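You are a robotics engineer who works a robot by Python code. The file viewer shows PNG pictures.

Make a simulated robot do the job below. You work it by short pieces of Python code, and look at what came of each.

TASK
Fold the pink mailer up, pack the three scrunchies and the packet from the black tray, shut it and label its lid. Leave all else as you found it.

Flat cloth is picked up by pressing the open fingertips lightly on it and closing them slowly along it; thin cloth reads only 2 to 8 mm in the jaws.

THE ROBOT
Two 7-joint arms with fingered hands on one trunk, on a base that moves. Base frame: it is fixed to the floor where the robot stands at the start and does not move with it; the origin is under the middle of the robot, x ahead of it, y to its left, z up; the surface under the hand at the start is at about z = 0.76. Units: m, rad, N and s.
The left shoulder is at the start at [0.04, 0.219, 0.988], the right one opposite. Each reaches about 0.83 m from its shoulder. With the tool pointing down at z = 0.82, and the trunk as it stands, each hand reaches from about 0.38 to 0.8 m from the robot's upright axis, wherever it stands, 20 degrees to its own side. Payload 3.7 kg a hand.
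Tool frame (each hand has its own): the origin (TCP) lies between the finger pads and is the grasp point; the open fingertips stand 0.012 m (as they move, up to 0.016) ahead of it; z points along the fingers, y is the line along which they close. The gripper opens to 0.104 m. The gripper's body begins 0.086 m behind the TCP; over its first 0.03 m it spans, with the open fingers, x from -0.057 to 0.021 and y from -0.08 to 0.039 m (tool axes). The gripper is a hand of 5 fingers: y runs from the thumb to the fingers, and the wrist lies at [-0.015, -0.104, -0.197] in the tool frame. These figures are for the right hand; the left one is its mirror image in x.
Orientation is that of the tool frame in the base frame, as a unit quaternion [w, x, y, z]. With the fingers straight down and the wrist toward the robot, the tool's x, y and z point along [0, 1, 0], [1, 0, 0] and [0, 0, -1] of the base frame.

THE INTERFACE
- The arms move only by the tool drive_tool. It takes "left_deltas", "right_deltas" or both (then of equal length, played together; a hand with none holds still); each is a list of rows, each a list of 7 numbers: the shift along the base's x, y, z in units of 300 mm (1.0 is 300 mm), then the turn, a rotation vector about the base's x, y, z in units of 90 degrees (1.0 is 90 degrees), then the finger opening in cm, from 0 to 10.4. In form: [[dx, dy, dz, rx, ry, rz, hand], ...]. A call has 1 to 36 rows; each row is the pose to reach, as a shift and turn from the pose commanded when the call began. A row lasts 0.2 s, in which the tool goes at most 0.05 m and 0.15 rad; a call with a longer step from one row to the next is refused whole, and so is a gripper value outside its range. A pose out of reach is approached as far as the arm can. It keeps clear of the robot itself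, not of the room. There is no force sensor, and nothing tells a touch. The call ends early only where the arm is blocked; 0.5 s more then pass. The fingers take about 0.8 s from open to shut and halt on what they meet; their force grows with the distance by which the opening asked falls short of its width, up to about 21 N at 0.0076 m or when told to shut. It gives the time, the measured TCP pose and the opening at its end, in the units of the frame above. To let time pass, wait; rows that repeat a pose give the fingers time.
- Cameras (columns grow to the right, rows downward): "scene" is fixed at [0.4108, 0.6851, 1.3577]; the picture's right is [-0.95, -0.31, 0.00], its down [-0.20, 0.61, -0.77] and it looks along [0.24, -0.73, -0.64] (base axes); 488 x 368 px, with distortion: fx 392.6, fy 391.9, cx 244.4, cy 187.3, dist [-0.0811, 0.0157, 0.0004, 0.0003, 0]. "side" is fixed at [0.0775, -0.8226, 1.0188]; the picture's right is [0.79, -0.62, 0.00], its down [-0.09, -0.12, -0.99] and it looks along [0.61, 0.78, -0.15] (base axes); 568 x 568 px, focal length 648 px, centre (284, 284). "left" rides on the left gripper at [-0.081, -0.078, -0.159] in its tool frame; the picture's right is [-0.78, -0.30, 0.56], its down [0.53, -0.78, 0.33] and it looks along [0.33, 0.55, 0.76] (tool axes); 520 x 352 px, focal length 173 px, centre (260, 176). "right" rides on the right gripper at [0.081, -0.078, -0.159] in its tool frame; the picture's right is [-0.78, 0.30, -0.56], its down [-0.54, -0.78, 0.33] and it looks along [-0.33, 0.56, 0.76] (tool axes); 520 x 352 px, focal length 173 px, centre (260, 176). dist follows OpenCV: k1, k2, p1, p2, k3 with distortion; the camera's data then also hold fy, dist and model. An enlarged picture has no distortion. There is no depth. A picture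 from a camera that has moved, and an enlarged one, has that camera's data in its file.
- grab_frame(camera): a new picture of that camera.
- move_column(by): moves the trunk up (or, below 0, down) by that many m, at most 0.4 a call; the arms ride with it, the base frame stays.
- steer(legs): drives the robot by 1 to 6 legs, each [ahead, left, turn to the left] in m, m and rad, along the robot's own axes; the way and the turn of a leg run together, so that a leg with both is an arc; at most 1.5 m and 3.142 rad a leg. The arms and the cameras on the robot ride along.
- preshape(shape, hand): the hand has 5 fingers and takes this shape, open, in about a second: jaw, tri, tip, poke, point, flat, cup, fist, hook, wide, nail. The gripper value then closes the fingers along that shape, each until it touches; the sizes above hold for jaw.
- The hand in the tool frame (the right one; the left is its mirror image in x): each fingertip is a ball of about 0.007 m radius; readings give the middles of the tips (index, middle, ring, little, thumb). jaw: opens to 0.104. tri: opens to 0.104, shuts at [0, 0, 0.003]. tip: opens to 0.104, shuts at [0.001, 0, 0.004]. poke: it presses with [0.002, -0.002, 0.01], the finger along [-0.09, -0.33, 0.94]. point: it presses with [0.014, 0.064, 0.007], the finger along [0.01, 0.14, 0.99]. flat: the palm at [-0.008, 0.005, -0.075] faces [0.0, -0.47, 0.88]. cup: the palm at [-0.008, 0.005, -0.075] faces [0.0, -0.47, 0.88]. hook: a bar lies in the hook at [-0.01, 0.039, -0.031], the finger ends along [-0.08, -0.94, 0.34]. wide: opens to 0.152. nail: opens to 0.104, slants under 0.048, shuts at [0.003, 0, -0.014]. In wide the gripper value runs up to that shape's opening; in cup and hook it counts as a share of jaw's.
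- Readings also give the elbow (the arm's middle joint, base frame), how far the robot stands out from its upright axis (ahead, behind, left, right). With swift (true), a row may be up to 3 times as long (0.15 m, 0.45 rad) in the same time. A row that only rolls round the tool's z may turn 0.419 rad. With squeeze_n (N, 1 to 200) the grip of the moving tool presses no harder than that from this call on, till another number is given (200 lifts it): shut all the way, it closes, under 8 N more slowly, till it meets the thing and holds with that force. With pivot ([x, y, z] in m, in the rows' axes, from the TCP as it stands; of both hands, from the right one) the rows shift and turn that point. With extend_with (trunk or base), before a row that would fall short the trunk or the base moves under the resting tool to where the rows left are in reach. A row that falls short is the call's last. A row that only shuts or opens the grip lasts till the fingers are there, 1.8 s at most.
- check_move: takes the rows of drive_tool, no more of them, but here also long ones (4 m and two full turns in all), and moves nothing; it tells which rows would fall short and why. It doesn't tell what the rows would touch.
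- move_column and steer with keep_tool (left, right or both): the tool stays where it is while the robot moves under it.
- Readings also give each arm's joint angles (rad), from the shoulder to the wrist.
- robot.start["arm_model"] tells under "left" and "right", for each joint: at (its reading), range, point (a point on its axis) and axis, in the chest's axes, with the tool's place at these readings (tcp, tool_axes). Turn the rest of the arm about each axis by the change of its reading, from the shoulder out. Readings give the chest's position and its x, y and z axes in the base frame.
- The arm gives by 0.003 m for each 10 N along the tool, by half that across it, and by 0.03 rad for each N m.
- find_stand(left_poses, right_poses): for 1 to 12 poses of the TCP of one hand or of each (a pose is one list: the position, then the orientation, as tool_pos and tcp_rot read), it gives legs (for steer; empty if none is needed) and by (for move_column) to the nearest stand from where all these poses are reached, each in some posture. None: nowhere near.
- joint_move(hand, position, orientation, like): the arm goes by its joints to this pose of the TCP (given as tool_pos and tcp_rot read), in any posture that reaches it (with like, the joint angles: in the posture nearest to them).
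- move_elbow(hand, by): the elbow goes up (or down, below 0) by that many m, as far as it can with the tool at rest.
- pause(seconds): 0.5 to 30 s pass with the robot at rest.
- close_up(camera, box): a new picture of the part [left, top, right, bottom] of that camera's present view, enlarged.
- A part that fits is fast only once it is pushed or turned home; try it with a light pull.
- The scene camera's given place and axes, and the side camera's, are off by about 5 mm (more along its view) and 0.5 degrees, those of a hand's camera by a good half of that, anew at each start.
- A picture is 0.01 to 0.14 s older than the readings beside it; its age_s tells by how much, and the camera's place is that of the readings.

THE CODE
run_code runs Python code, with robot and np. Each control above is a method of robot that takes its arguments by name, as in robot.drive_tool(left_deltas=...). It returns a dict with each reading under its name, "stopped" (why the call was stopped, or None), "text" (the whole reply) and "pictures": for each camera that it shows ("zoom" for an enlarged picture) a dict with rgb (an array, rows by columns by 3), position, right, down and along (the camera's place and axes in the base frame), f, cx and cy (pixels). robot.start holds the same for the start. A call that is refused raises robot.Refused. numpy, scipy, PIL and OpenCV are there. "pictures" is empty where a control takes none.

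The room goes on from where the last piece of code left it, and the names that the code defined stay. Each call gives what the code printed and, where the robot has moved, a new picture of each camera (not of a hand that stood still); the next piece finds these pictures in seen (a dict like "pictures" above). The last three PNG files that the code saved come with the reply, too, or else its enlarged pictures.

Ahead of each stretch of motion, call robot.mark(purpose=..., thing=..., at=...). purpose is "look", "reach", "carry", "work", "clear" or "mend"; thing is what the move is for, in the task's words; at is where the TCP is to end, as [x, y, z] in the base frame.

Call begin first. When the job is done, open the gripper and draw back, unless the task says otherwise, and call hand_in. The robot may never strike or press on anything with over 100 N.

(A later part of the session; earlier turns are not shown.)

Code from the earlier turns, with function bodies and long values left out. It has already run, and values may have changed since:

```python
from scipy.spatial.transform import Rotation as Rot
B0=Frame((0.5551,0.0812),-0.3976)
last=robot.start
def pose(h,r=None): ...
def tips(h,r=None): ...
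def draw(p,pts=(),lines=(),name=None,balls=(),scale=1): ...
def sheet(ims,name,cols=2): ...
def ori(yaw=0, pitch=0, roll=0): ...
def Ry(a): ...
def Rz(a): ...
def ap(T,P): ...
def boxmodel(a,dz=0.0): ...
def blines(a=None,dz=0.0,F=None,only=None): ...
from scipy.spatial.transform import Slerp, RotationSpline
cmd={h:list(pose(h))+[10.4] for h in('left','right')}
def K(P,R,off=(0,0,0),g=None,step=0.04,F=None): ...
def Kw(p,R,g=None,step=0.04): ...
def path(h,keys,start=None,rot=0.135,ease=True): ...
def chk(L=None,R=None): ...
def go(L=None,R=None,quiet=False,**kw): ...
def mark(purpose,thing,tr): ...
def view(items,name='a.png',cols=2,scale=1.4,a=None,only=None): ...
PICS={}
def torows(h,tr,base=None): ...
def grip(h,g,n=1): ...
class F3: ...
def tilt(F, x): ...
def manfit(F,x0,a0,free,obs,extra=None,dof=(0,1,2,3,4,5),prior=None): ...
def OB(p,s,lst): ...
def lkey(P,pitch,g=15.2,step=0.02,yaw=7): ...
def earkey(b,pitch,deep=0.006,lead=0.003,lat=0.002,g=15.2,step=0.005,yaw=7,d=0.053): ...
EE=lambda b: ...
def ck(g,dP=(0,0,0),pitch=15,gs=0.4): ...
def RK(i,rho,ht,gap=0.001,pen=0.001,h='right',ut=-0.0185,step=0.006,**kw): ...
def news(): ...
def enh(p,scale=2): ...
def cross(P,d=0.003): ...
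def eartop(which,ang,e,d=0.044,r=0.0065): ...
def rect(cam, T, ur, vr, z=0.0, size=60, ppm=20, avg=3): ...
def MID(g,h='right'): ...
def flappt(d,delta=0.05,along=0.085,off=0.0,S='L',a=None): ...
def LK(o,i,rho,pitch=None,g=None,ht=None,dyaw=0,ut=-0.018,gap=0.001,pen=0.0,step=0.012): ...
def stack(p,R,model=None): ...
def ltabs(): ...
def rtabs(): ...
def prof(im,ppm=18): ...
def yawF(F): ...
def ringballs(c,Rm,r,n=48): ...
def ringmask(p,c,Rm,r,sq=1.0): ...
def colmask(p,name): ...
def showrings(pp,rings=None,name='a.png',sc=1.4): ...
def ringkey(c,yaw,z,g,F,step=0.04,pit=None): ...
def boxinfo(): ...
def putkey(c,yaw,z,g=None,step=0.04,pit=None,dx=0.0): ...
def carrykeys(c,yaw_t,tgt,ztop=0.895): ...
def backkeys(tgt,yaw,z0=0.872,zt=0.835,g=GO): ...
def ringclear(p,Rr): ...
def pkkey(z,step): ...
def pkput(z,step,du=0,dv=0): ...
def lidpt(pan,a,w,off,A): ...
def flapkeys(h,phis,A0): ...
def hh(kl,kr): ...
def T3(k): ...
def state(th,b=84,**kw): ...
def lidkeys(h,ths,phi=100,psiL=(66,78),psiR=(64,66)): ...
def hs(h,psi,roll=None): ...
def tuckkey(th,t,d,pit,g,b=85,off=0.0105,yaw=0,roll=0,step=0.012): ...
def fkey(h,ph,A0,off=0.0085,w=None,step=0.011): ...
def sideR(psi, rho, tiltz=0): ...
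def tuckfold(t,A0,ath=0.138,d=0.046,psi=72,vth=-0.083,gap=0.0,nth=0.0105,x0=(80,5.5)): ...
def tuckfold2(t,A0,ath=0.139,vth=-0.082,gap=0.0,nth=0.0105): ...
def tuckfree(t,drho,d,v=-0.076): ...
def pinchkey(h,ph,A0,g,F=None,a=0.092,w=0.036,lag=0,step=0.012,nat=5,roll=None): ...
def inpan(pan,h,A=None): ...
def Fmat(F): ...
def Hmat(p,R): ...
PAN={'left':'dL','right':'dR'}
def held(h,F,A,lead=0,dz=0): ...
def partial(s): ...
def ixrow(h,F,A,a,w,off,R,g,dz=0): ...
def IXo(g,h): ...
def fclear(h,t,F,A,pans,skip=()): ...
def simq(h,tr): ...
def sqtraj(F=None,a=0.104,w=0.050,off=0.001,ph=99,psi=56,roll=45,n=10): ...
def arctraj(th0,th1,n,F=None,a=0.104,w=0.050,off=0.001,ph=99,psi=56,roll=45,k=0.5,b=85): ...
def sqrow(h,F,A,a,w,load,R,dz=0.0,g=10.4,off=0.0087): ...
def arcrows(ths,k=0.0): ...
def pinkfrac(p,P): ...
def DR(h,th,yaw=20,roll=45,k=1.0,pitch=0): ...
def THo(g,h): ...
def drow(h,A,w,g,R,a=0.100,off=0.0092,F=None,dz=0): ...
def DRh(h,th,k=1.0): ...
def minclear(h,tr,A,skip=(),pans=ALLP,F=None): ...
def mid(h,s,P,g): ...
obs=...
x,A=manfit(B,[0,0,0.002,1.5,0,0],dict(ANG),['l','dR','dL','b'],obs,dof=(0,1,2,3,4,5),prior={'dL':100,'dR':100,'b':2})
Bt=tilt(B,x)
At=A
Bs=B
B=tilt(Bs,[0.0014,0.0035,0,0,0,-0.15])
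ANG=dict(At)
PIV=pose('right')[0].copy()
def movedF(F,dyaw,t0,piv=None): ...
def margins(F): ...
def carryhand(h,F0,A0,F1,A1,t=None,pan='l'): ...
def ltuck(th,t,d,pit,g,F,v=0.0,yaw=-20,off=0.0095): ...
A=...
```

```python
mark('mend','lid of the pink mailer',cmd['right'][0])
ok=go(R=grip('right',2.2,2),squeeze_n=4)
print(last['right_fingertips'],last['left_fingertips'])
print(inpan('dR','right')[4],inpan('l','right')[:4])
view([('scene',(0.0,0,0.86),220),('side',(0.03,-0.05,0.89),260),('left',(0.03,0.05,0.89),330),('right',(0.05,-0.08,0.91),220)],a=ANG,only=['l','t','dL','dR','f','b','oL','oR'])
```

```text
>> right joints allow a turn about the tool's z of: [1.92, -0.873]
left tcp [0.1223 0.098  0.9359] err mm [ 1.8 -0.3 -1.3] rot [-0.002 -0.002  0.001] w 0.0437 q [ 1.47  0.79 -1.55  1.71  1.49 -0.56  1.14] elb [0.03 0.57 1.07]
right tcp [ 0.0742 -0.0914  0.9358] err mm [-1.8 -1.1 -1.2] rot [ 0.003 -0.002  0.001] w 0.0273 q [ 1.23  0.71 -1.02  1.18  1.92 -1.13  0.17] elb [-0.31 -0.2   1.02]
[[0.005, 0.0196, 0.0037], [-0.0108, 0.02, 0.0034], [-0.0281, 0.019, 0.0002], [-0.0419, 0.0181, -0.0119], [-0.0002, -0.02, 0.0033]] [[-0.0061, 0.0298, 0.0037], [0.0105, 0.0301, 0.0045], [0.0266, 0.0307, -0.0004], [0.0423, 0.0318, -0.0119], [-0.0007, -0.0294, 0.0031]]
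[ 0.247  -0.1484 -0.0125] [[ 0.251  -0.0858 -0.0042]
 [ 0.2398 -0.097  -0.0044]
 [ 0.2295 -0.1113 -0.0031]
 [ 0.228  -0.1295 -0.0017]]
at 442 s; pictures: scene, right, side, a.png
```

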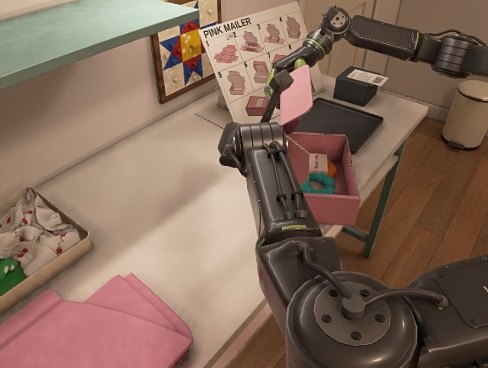

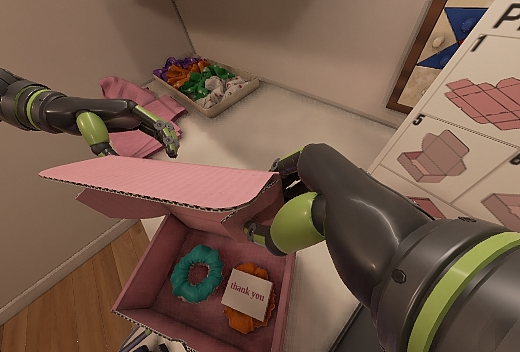

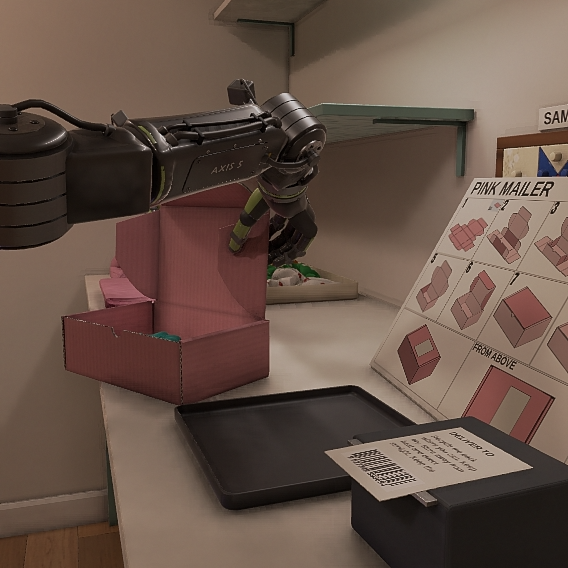

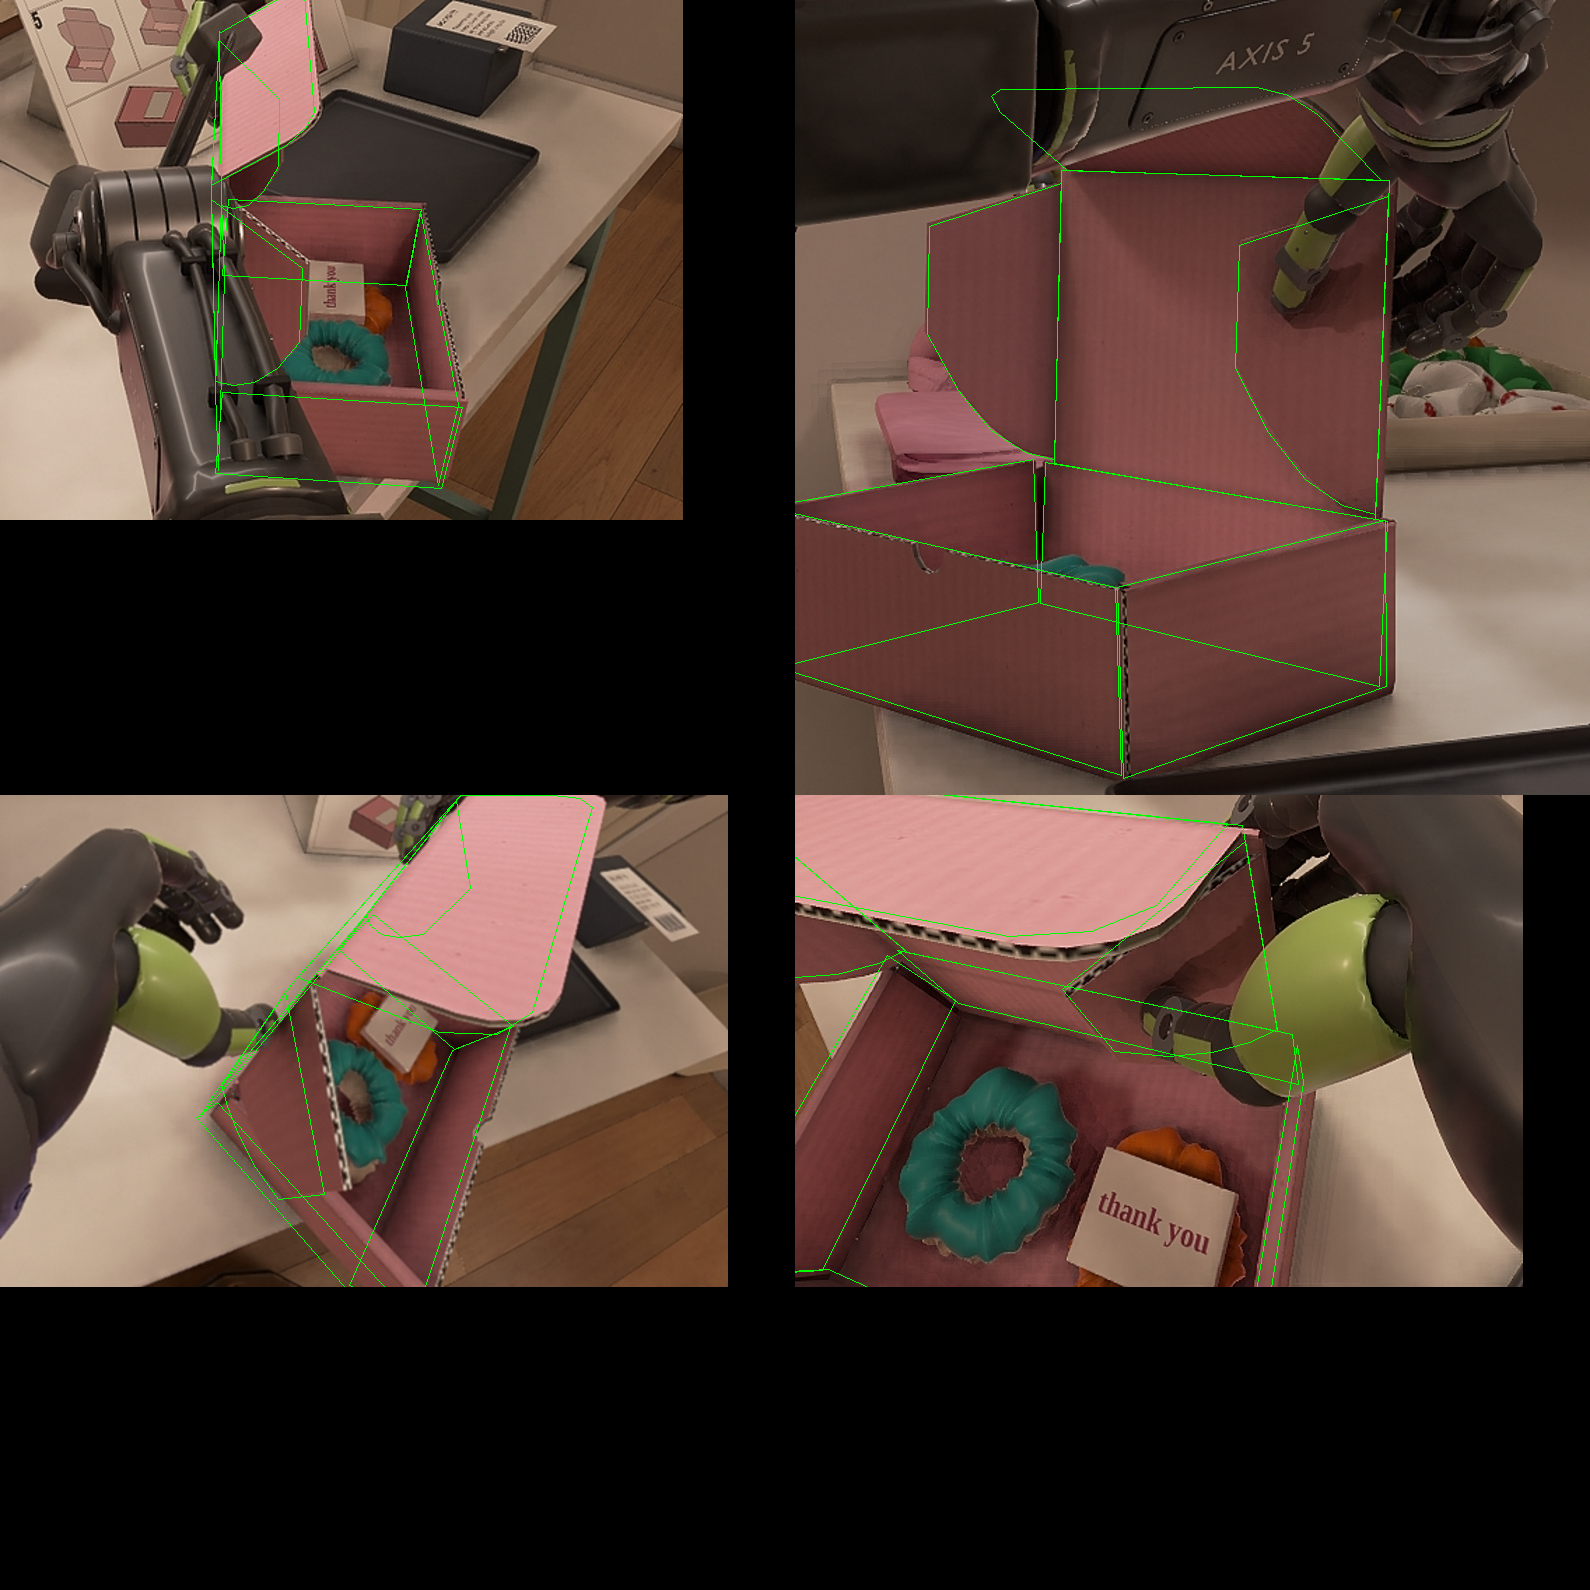

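```python
obs=OB(PICS[1],1.4,[((331,589),'oR',(-.0776,-.195)),((333,777),'oR',(-.0776,-.1195)),((596,692),'oR',(.0776,-.1195)),((599,523),'oR',(.0776,-.195)),((598,180),'l',(.300,-.1093)),((266,171),'l',(.300,.1093)),((133,224),'dL',(.269,.1735)),((130,335),'dL',(.215,.1735)),((446,244),'dR',(.269,-.1735)),((441,366),'dR',(.215,-.1735))])
obs+=OB(PICS[0],1.4,[((466,404),'oL',(-.0776,.195)),((424,208),'oR',(-.0776,-.195)),((309,264),'dL',(.269,.1735)),((219,176),'l',(.300,.1093))])
obs+=OB(PICS[2],1.4,[((322,177),'l',(.300,.1093)),((348,394),'dL',(.269,.1735)),((208,315),'oL',(.0776,.195)),((520,228),'oR',(-.0776,-.195))])
obs+=OB(PICS[3],1.4,[((270,197),'dR',(.269,-.1735)),((462,38),'l',(.300,-.1093))])
x,A=manfit(B,[0,0,0,0,0,0],dict(ANG),['l','dR','dL'],obs,dof=(0,1,5),prior={'dL':100,'dR':100})
B=tilt(B,x); ANG=A; boxinfo()
print(inpan('dR','right')[4],inpan('l','right')[:4])
R1=B.R@ori(20,0,-45)
def lk(P,s,g,step=0.04):
    R=Slerp([0,1],Rot.from_matrix([cmd['left'][1],R1]))(s).as_matrix(); return Kw(B.w(P)-R@THo(g,'left'),R,g=g,step=step)
L=path('left',[lk((0.100,0.135,0.934),0.08,5.5,0.025),lk((0.045,0.190,0.915),0.35,7.5),lk((-0.06,0.170,0.865),0.75,10),lk((-0.103,0.104,0.814),1,10.4,0.03)])
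print(len(L),minclear('left',L,ANG))
Q,E=simq('left',L); print(np.round(Q[-1],2),np.round(Q.max(0),2),np.round(Q.min(0),2),round(E,4))
chk(L,None)
```

```text
x [-0.002  -0.004   0.      0.      0.      0.2077] {'l': 1.3, 'dR': 141.2, 'dL': 57.6} res mm [-1.4  0.5 -0.1  2.  -0.2 -1.3 -2.  -0.3 -0.8  0.3 -0.1 -0.4  0.4  2.   1.3  0.9  0.3  1.1  1.   1.6 -0.6 -0.6 -0.5 -1.2  1.5 -0.4 -0.4  6.1 -6.7
  5.2 -1.2  0.6 10.2 -6.2 -3.4  1.3  0.7 -0.2 -0.8  0.8]
box [-0.0273 -0.146   0.7615] 36.0 margins [0.088, -0.044]
[ 0.2475 -0.149  -0.0103] [[ 0.2511 -0.0822 -0.0068]
 [ 0.2399 -0.0933 -0.0069]
 [ 0.2296 -0.1076 -0.0055]
 [ 0.228  -0.1258 -0.004 ]]
9 [('l', 12.4, 'th'), ('dL', 32.2, 'th'), ('dL', 39.2, 'th'), ('dL', 40.6, 'th'), ('dL', 41.5, 'ix'), ('dL', 36.2, 'ix'), ('oL', 19.6, 'th'), ('oL', 10.0, 'th'), ('oL', 11.0, 'ix')]
[ 0.78  0.34 -1.54  2.26 -0.19 -1.93  2.52] [ 1.46  1.05 -1.49  2.48  1.43 -0.55  2.54] [ 0.78  0.34 -1.57  1.74 -0.19 -1.93  1.21] 0.0
9 rows; every row is in reach
left fingertips at the last pose, as now bent (base frame): [[0.427, 0.079, 0.817], [0.421, 0.089, 0.805], [0.413, 0.101, 0.797], [0.404, 0.118, 0.795], [0.376, 0.05, 0.814]]
at 442 s; pictures: scene, side
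```

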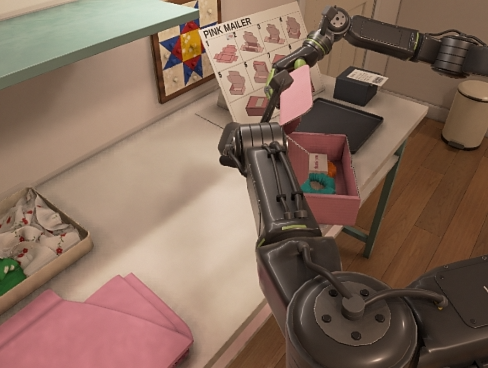

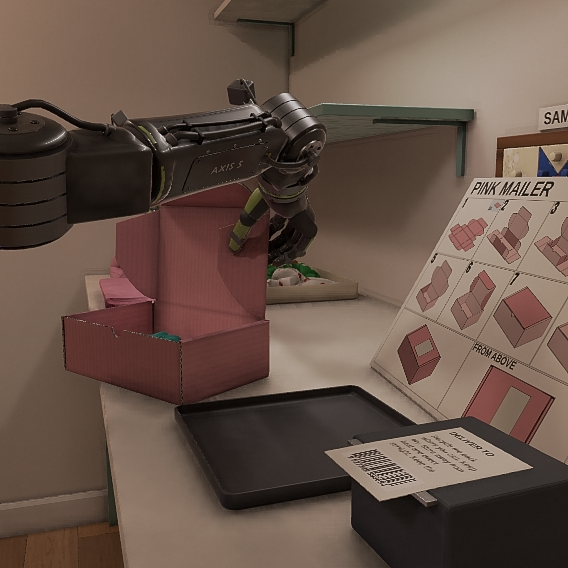

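```python
PIV=pose('right')[0].copy()
DYAW,TT=-32,np.array([-0.01,0.03])
R1=B.R@ori(20,0,-54)
L=path('left',[lk((0.100,0.135,0.934),0.08,5.5,0.025),lk((0.045,0.190,0.915),0.35,7.5),lk((-0.06,0.172,0.865),0.75,10),lk((-0.100,0.108,0.816),1,10.4,0.03)])
print(minclear('left',L,ANG))
L.append(T3(K((-0.0875,0.103,0.814),ori(20,0,-54),THo(10.4,'left'),g=10.4)))
R=[list(cmd['right']) for _ in L]
sp=[0.04,0.12,0.22,0.33,0.44,0.55,0.66,0.77,0.87,0.95,1]
for s in sp:
    F=movedF(B,DYAW*s,TT*s)
    L.append(T3(K((-0.0860,0.103,0.814),ori(20+14*s,0,-54+6*s),THo(10.4,'left'),g=10.4,F=F)))
    R.append(carryhand('right',B,ANG,F,ANG))
print(margins(F),minclear('left',L[-1:],ANG,F=F,skip=('th',)))
Q,E=simq('left',L); print(np.round(Q[-1],2),np.round(Q.max(0),2),np.round(Q.min(0),2),round(E,4))
r=robot.check_move(left_deltas=torows('left',L),right_deltas=torows('right',R)); print(r['text'].split('\n')[0])
if r['text'].startswith('every row'):
    mark('mend','pink mailer',L)
    ok=go(L=L,R=R)
    Bprev=B; B=F
    print(last['right_fingertips'],last['left_fingertips'])
    print(inpan('dR','right')[4],inpan('l','right')[:4])
    view([('scene',(0.0,0,0.86),220),('side',(0.0,-0.0,0.88),280),('left',(0.0,0.05,0.86),400),('right',(0.02,-0.03,0.89),330)],a=ANG,only=['l','t','dL','dR','f','b','oL','oR'])
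```

```text
[('l', 12.2, 'th'), ('dL', 31.9, 'th'), ('dL', 39.2, 'th'), ('dL', 40.2, 'th'), ('dL', 43.5, 'ix'), ('dL', 38.3, 'ix'), ('oL', 23.5, 'th'), ('oL', 8.1, 'th'), ('oL', 12.1, 'th2')]
([np.float64(0.033), np.float64(0.037)], array([-0.006, -0.06 ])) [('f', 0.3, 'th2')]
[ 0.62  0.9  -1.03  2.11  0.19 -0.92  2.06] [ 1.46  1.07 -1.03  2.49  1.43 -0.54  2.52] [ 0.52  0.41 -1.56  1.74 -0.45 -1.76  1.21] 0.0
every row is in reach
  >> left joints allow a turn about the tool's z of: [6.109, -1.92]
  >> right joints allow a turn about the tool's z of: [2.269, -0.349]
left tcp [0.1082 0.1939 0.8146] err mm [-0.3 -0.  -1.1] rot [-0.    -0.001  0.005] w 0.0958 q [ 0.83  0.95 -1.28  2.12  0.15 -0.92  2.24] elb [-0.03  0.64  0.97]
right tcp [ 0.0865 -0.0569  0.9377] err mm [-1.   0.7  0.7] rot [ 0.004 -0.004  0.001] w 0.0211 q [ 1.24  0.87 -1.21  1.73  1.18 -0.78  1.34] elb [-0.36 -0.22  1.03]
[[0.0063, 0.0183, 0.0049], [-0.0109, 0.0192, 0.0049], [-0.0279, 0.0197, 0.0], [-0.0418, 0.0147, -0.0126], [-0.0002, -0.02, 0.0033]] [[-0.0062, 0.0566, 0.0031], [0.011, 0.0583, 0.0044], [0.0286, 0.06, 0.0007], [0.0425, 0.0569, -0.0186], [-0.0005, -0.0596, 0.0018]]
[ 0.2494 -0.1496 -0.0092] [[ 0.2531 -0.0792 -0.006 ]
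 [ 0.2407 -0.0912 -0.0066]
 [ 0.2318 -0.1065 -0.0066]
 [ 0.2304 -0.125  -0.001 ]]
at 450 s; pictures: scene, right, left, side, a.png
```

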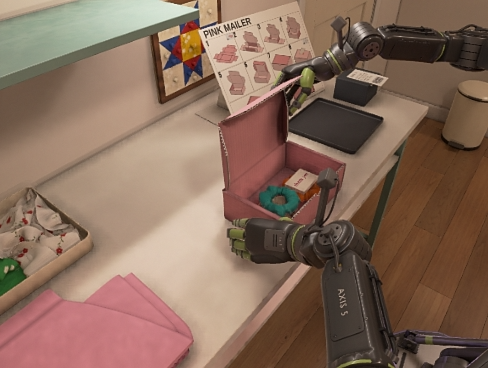

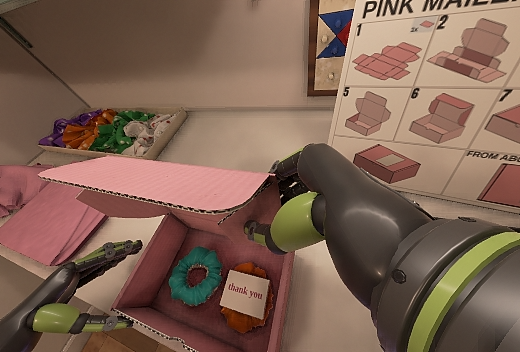

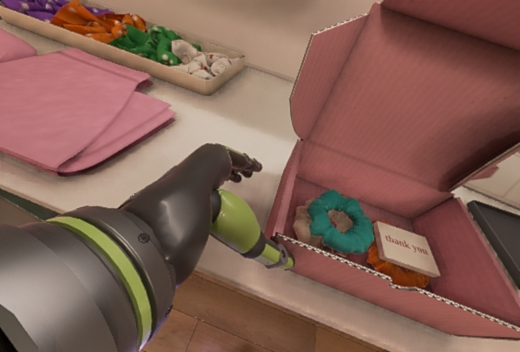

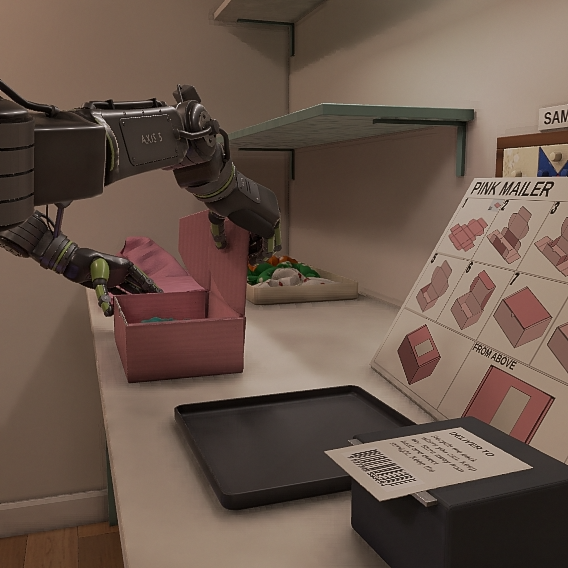

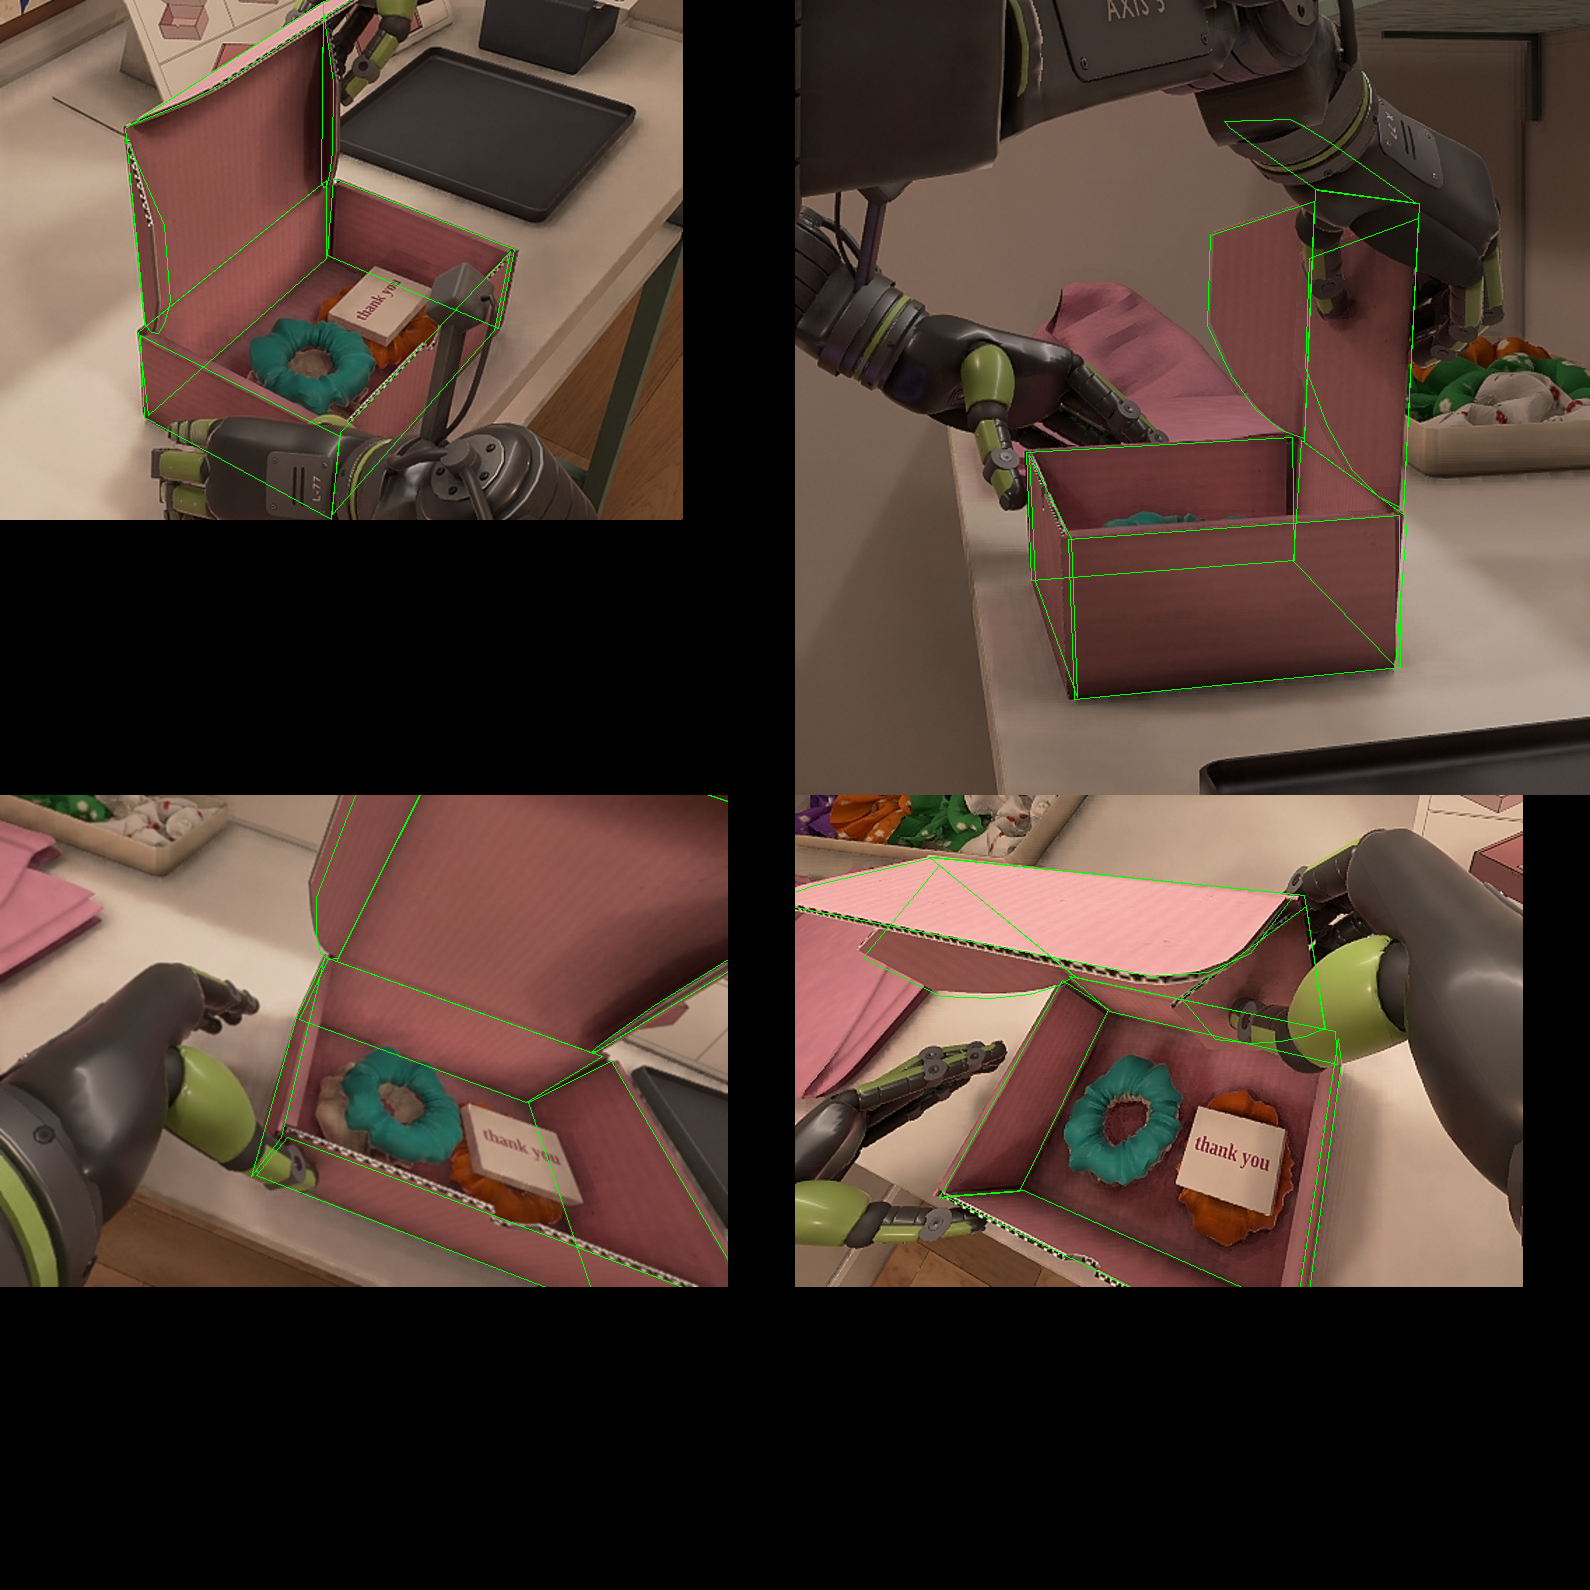

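```python
B=tilt(B,[-0.0005,0.002,0,0,0,0]); ANG.update(dL=52.5); boxinfo()
RL=hs('left',56,45)
def ik_(P,s,step=0.04):
    R=Slerp([0,1],Rot.from_matrix([cmd['left'][1],B.R@RL]))(s).as_matrix(); return Kw(B.w(P)-R@IXo(10.4,'left'),R,g=10.4,step=step)
PHL=102; WL=0.044
pre=lidpt('dL',0.104,WL+0.0072*np.radians(PHL-52.5),0.017,ANG); print(pre,B.l(tips('left')[0]))
L=path('left',[ik_((0.004,0.178,0.845),0.3,0.03),ik_((0.040,0.185,0.905),0.8),ik_(pre,1,0.025)])
print(minclear('left',L,ANG))
SA=[]
for s in [0,0.1,0.24,0.38,0.52,0.66,0.8,0.92,1]:
    ph=52.5+(PHL-52.5)*s; A=dict(ANG,dL=ph); SA.append(A)
    L.append(sqrow('left',B,A,0.104,WL+0.0072*np.radians(PHL-ph),0,RL,dz=-0.0005*s))
print(hh(L[-1],cmd['right']))
r=robot.check_move(left_deltas=torows('left',L)); print(r['text'].split('\n')[0])
if r['text'].startswith('every row') and min(c[1] for c in minclear('left',L[2:-9],ANG))>5:
    mark('work','left flap of the pink mailer lid',L)
    ok=go(L=L); ANG=dict(SA[-1])
    print(last['right_fingertips'],last['left_fingertips'])
    print(inpan('dR','right')[4],inpan('l','right')[:3],inpan('dL','left')[:2])
    view([('scene',(0.03,0,0.88),200),('side',(0.0,-0.0,0.88),280),('left',(0.05,0.02,0.88),330),('right',(0.02,-0.03,0.89),330)],a=ANG,only=['l','t','dL','dR','f','b','oL','oR'])
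```

```text
box [-0.0069 -0.0582  0.7615] 4.0 margins [0.037, 0.032]
[0.0597 0.1534 0.9409] [0.0129 0.1622 0.8172]
[('oL', 6.5, 'th'), ('oL', 21.7, 'th'), ('dL', 27.3, 'ix'), ('dL', 16.3, 'ix'), ('dL', 8.1, 'ix')]
(160, 'th', 'th2')
every row is in reach
  >> left joints allow a turn about the tool's z of: [6.283, -1.396]
left tcp [-0.0052  0.0792  0.9399] err mm [ 1.5 -2.9  0.4] rot [-0.001 -0.005  0.002] w 0.097 q [ 1.21  0.75 -1.25  2.14  0.53 -1.27  2.13] elb [-0.3   0.41  1.02]
right tcp [ 0.0768 -0.0903  0.9385] err mm [-1.4 -1.7  1.5] rot [ 0.005 -0.002  0.001] w 0.021 q [ 1.27  0.88 -1.24  1.73  1.19 -0.77  1.35] elb [-0.21 -0.46  1.04]
[[0.0063, 0.0183, 0.0049], [-0.0113, 0.0192, 0.004], [-0.0279, 0.0197, 0.0], [-0.0418, 0.0147, -0.0126], [-0.0002, -0.02, 0.0033]] [[-0.0062, 0.0573, 0.0021], [0.011, 0.0583, 0.0044], [0.0286, 0.06, 0.0007], [0.0425, 0.0569, -0.0186], [-0.0003, -0.0598, 0.0014]]
[ 0.2502 -0.1465 -0.0114] [[ 0.2539 -0.083  -0.0062]
 [ 0.2418 -0.0959 -0.0067]
 [ 0.2326 -0.1102 -0.0068]] [[ 0.2552  0.1527 -0.0064]
 [ 0.2411  0.1548 -0.0163]]
at 456 s; pictures: scene, left, side, a.png
```

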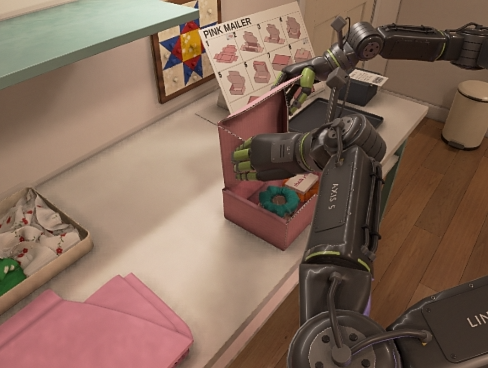

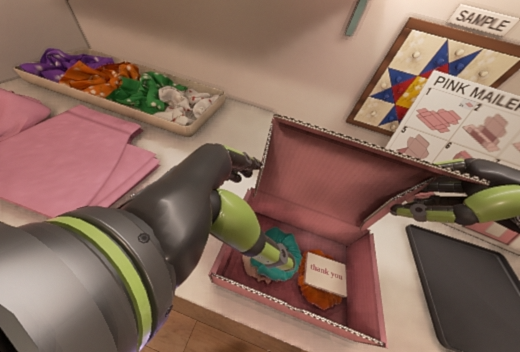

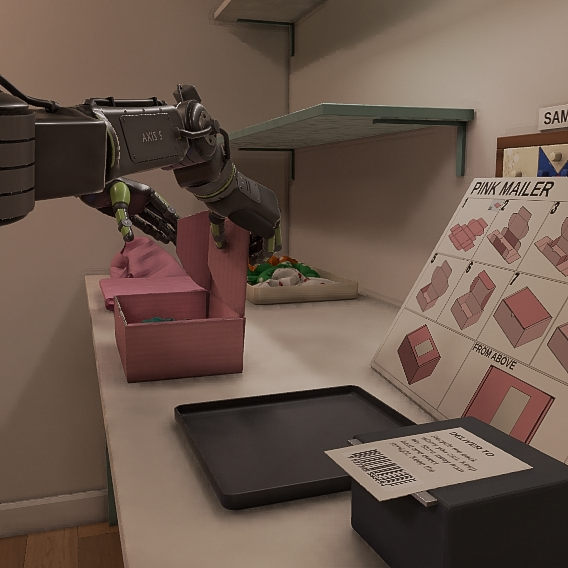

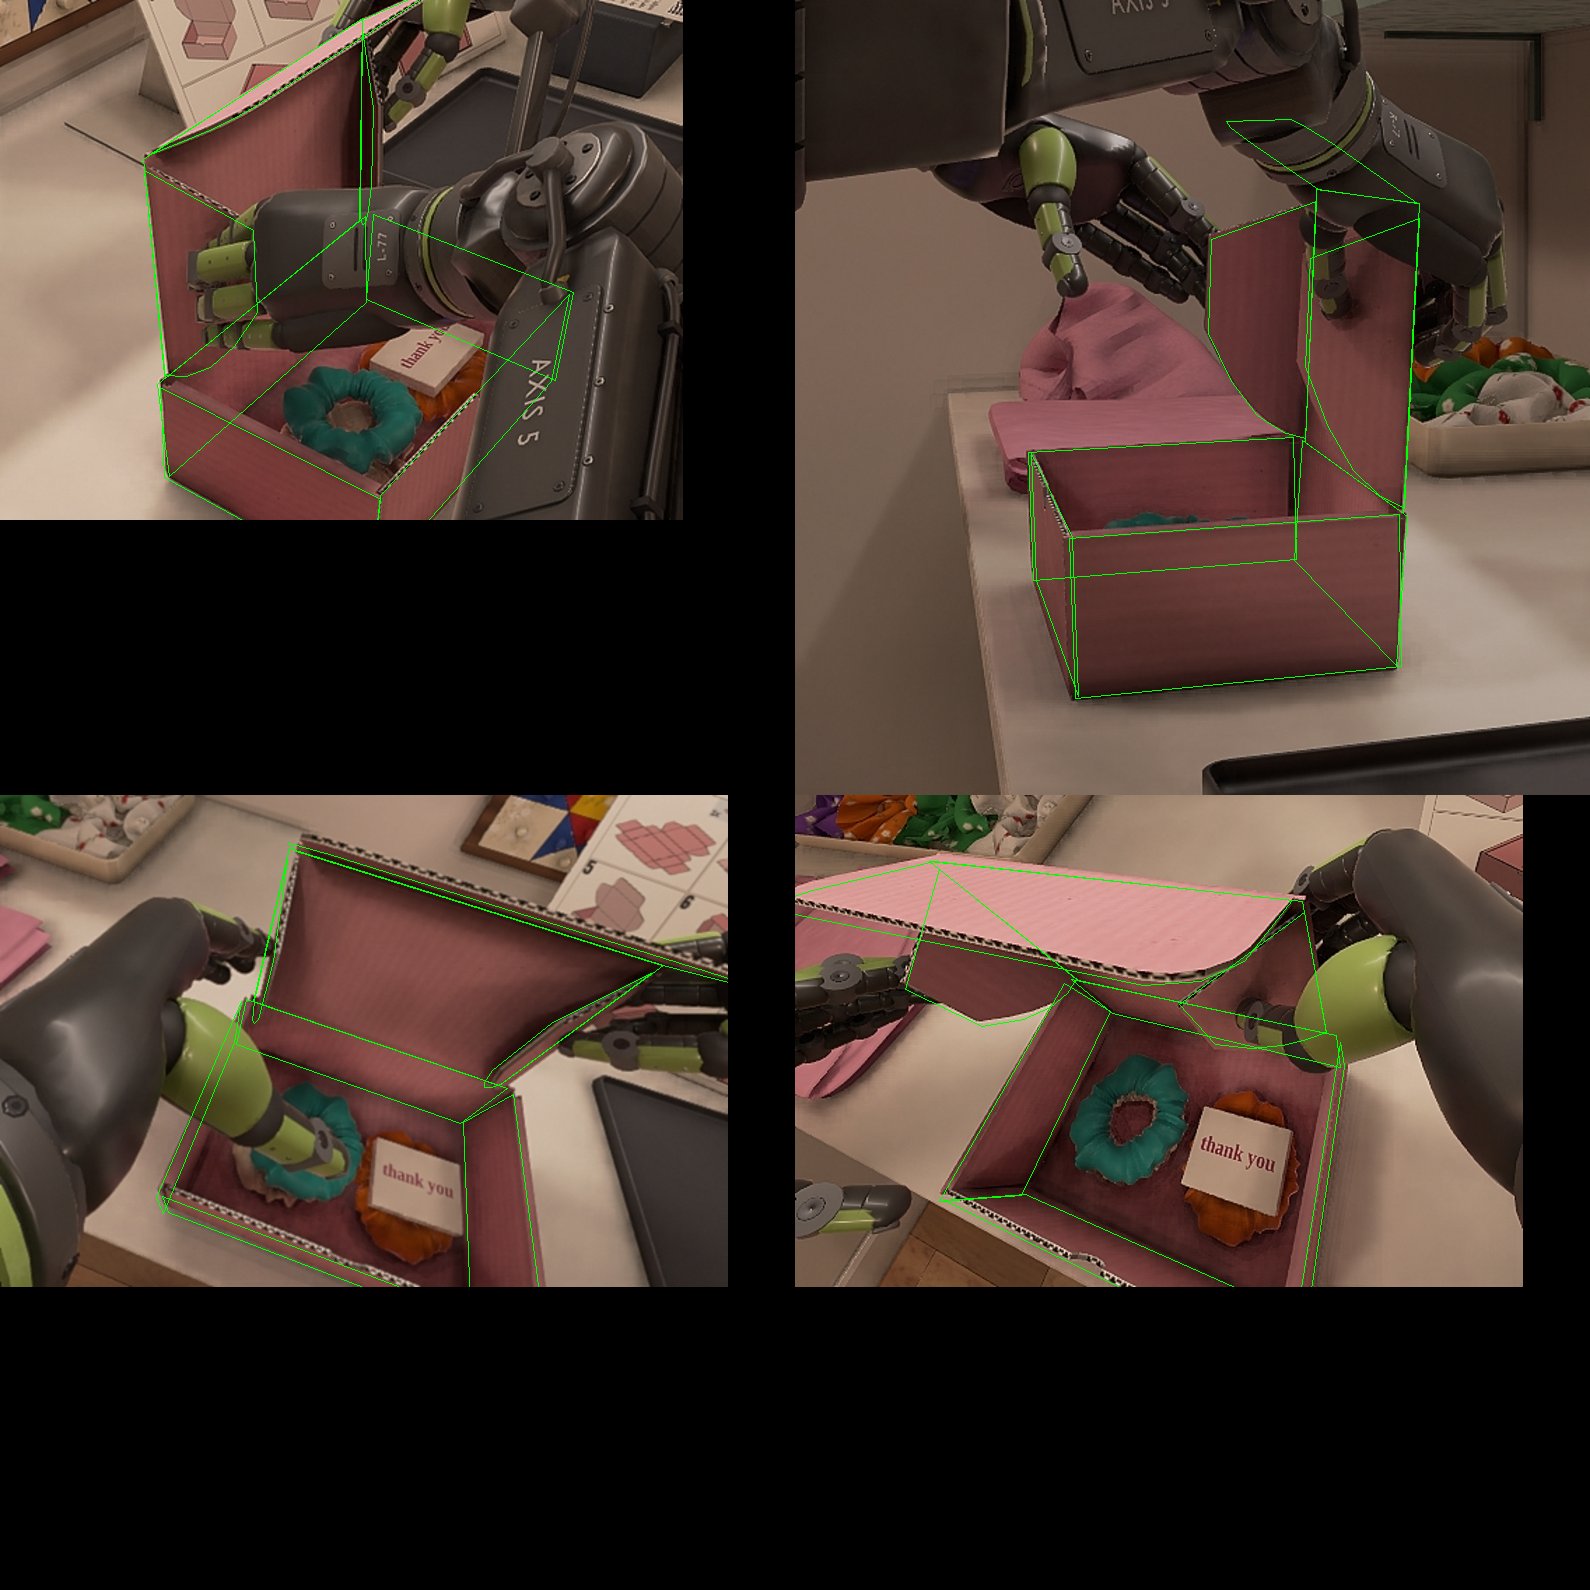

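```python
BASE={h:list(cmd[h]) for h in PAN}; A00=dict(ANG); TH0=ANG['b']+ANG['l']-90
def arc2(ths,dLs=None):
    L=[];R=[];AS=[]
    for i,th in enumerate(ths):
        A=dict(A00); A.update(l=th+90-85); 
        if dLs is not None: A['dL']=dLs[i]
        AS.append(A); dr=np.interp(th,[TH0,6,50],[0,0.0015,0.002])
        H=B.w(ap(boxmodel(A)['l'][0],[0.150,0,0])); ax=B.R[:,1]
        t=carryhand('right',B,A00,B,A,BASE['right']); d=t[0]-H; d-=ax*(d@ax); t[0]=t[0]-dr*d/np.linalg.norm(d); R.append(t)
        o=IXo(10.4,'left'); p=ap(np.linalg.inv(boxmodel(A00)['dL'][0]),B.l(BASE['left'][0]+BASE['left'][1]@o))
        P=B.w(ap(boxmodel(A)['dL'][0],p)); d=P-H; d-=ax*(d@ax); P=P-dr*d/np.linalg.norm(d)
        Rl=B.R@Ry(-0.1*(th-TH0))@B.R.T@BASE['left'][1]; L.append([P-Rl@o,Rl,10.4])
    return L,R,AS
L,R,AS=arc2([-2,1.5,6,11,16,20.5,24,25.5])
r=robot.check_move(left_deltas=torows('left',L),right_deltas=torows('right',R)); print(r['text'].split('\n')[0])
mark('work','lid of the pink mailer',R)
ok=go(L=L,R=R); ANG=dict(AS[-1])
print(last['right_fingertips'],last['left_fingertips'])
print(inpan('dR','right')[4],inpan('l','right')[:3],inpan('dL','left')[:2])
view([('scene',(0.03,0,0.86),200),('side',(0.0,-0.0,0.86),280),('left',(0.03,0.02,0.86),400),('right',(0.02,-0.03,0.86),400)],a=ANG,only=['l','t','dL','dR','f','b','oL','oR'])
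```

```text
every row is in reach
  >> left joints allow a turn about the tool's z of: [6.283, -1.396]
  >> right joints allow a turn about the tool's z of: [2.269, -5.76]
left tcp [-0.0521  0.0807  0.9036] err mm [ 0.1 -1.4 -0.1] rot [-0.001  0.005  0.005] w 0.0981 q [ 1.07  0.82 -1.31  2.3   0.31 -1.28  2.23] elb [-0.33  0.42  0.99]
right tcp [ 0.0287 -0.0898  0.9215] err mm [-1.3 -1.2  1. ] rot [ 0.    -0.001  0.003] w 0.021 q [ 0.81  0.98 -1.03  2.08  0.17 -0.58  1.77] elb [-0.27 -0.49  0.97]
[[0.0057, 0.0199, 0.0057], [-0.0113, 0.0192, 0.004], [-0.0279, 0.0197, 0.0], [-0.0418, 0.0147, -0.0126], [0.0013, -0.0201, 0.0032]] [[-0.006, 0.0606, 0.0023], [0.011, 0.0583, 0.0044], [0.0286, 0.06, 0.0007], [0.0425, 0.0569, -0.0186], [-0.0003, -0.0598, 0.0014]]
[ 0.2497 -0.1471 -0.0098] [[ 0.2512 -0.0823 -0.0088]
 [ 0.2401 -0.0953 -0.0077]
 [ 0.231  -0.1097 -0.0078]] [[ 0.2513  0.15   -0.0094]
 [ 0.2419  0.1607 -0.0192]]
at 458 s; pictures: scene, right, left, side, a.png
```

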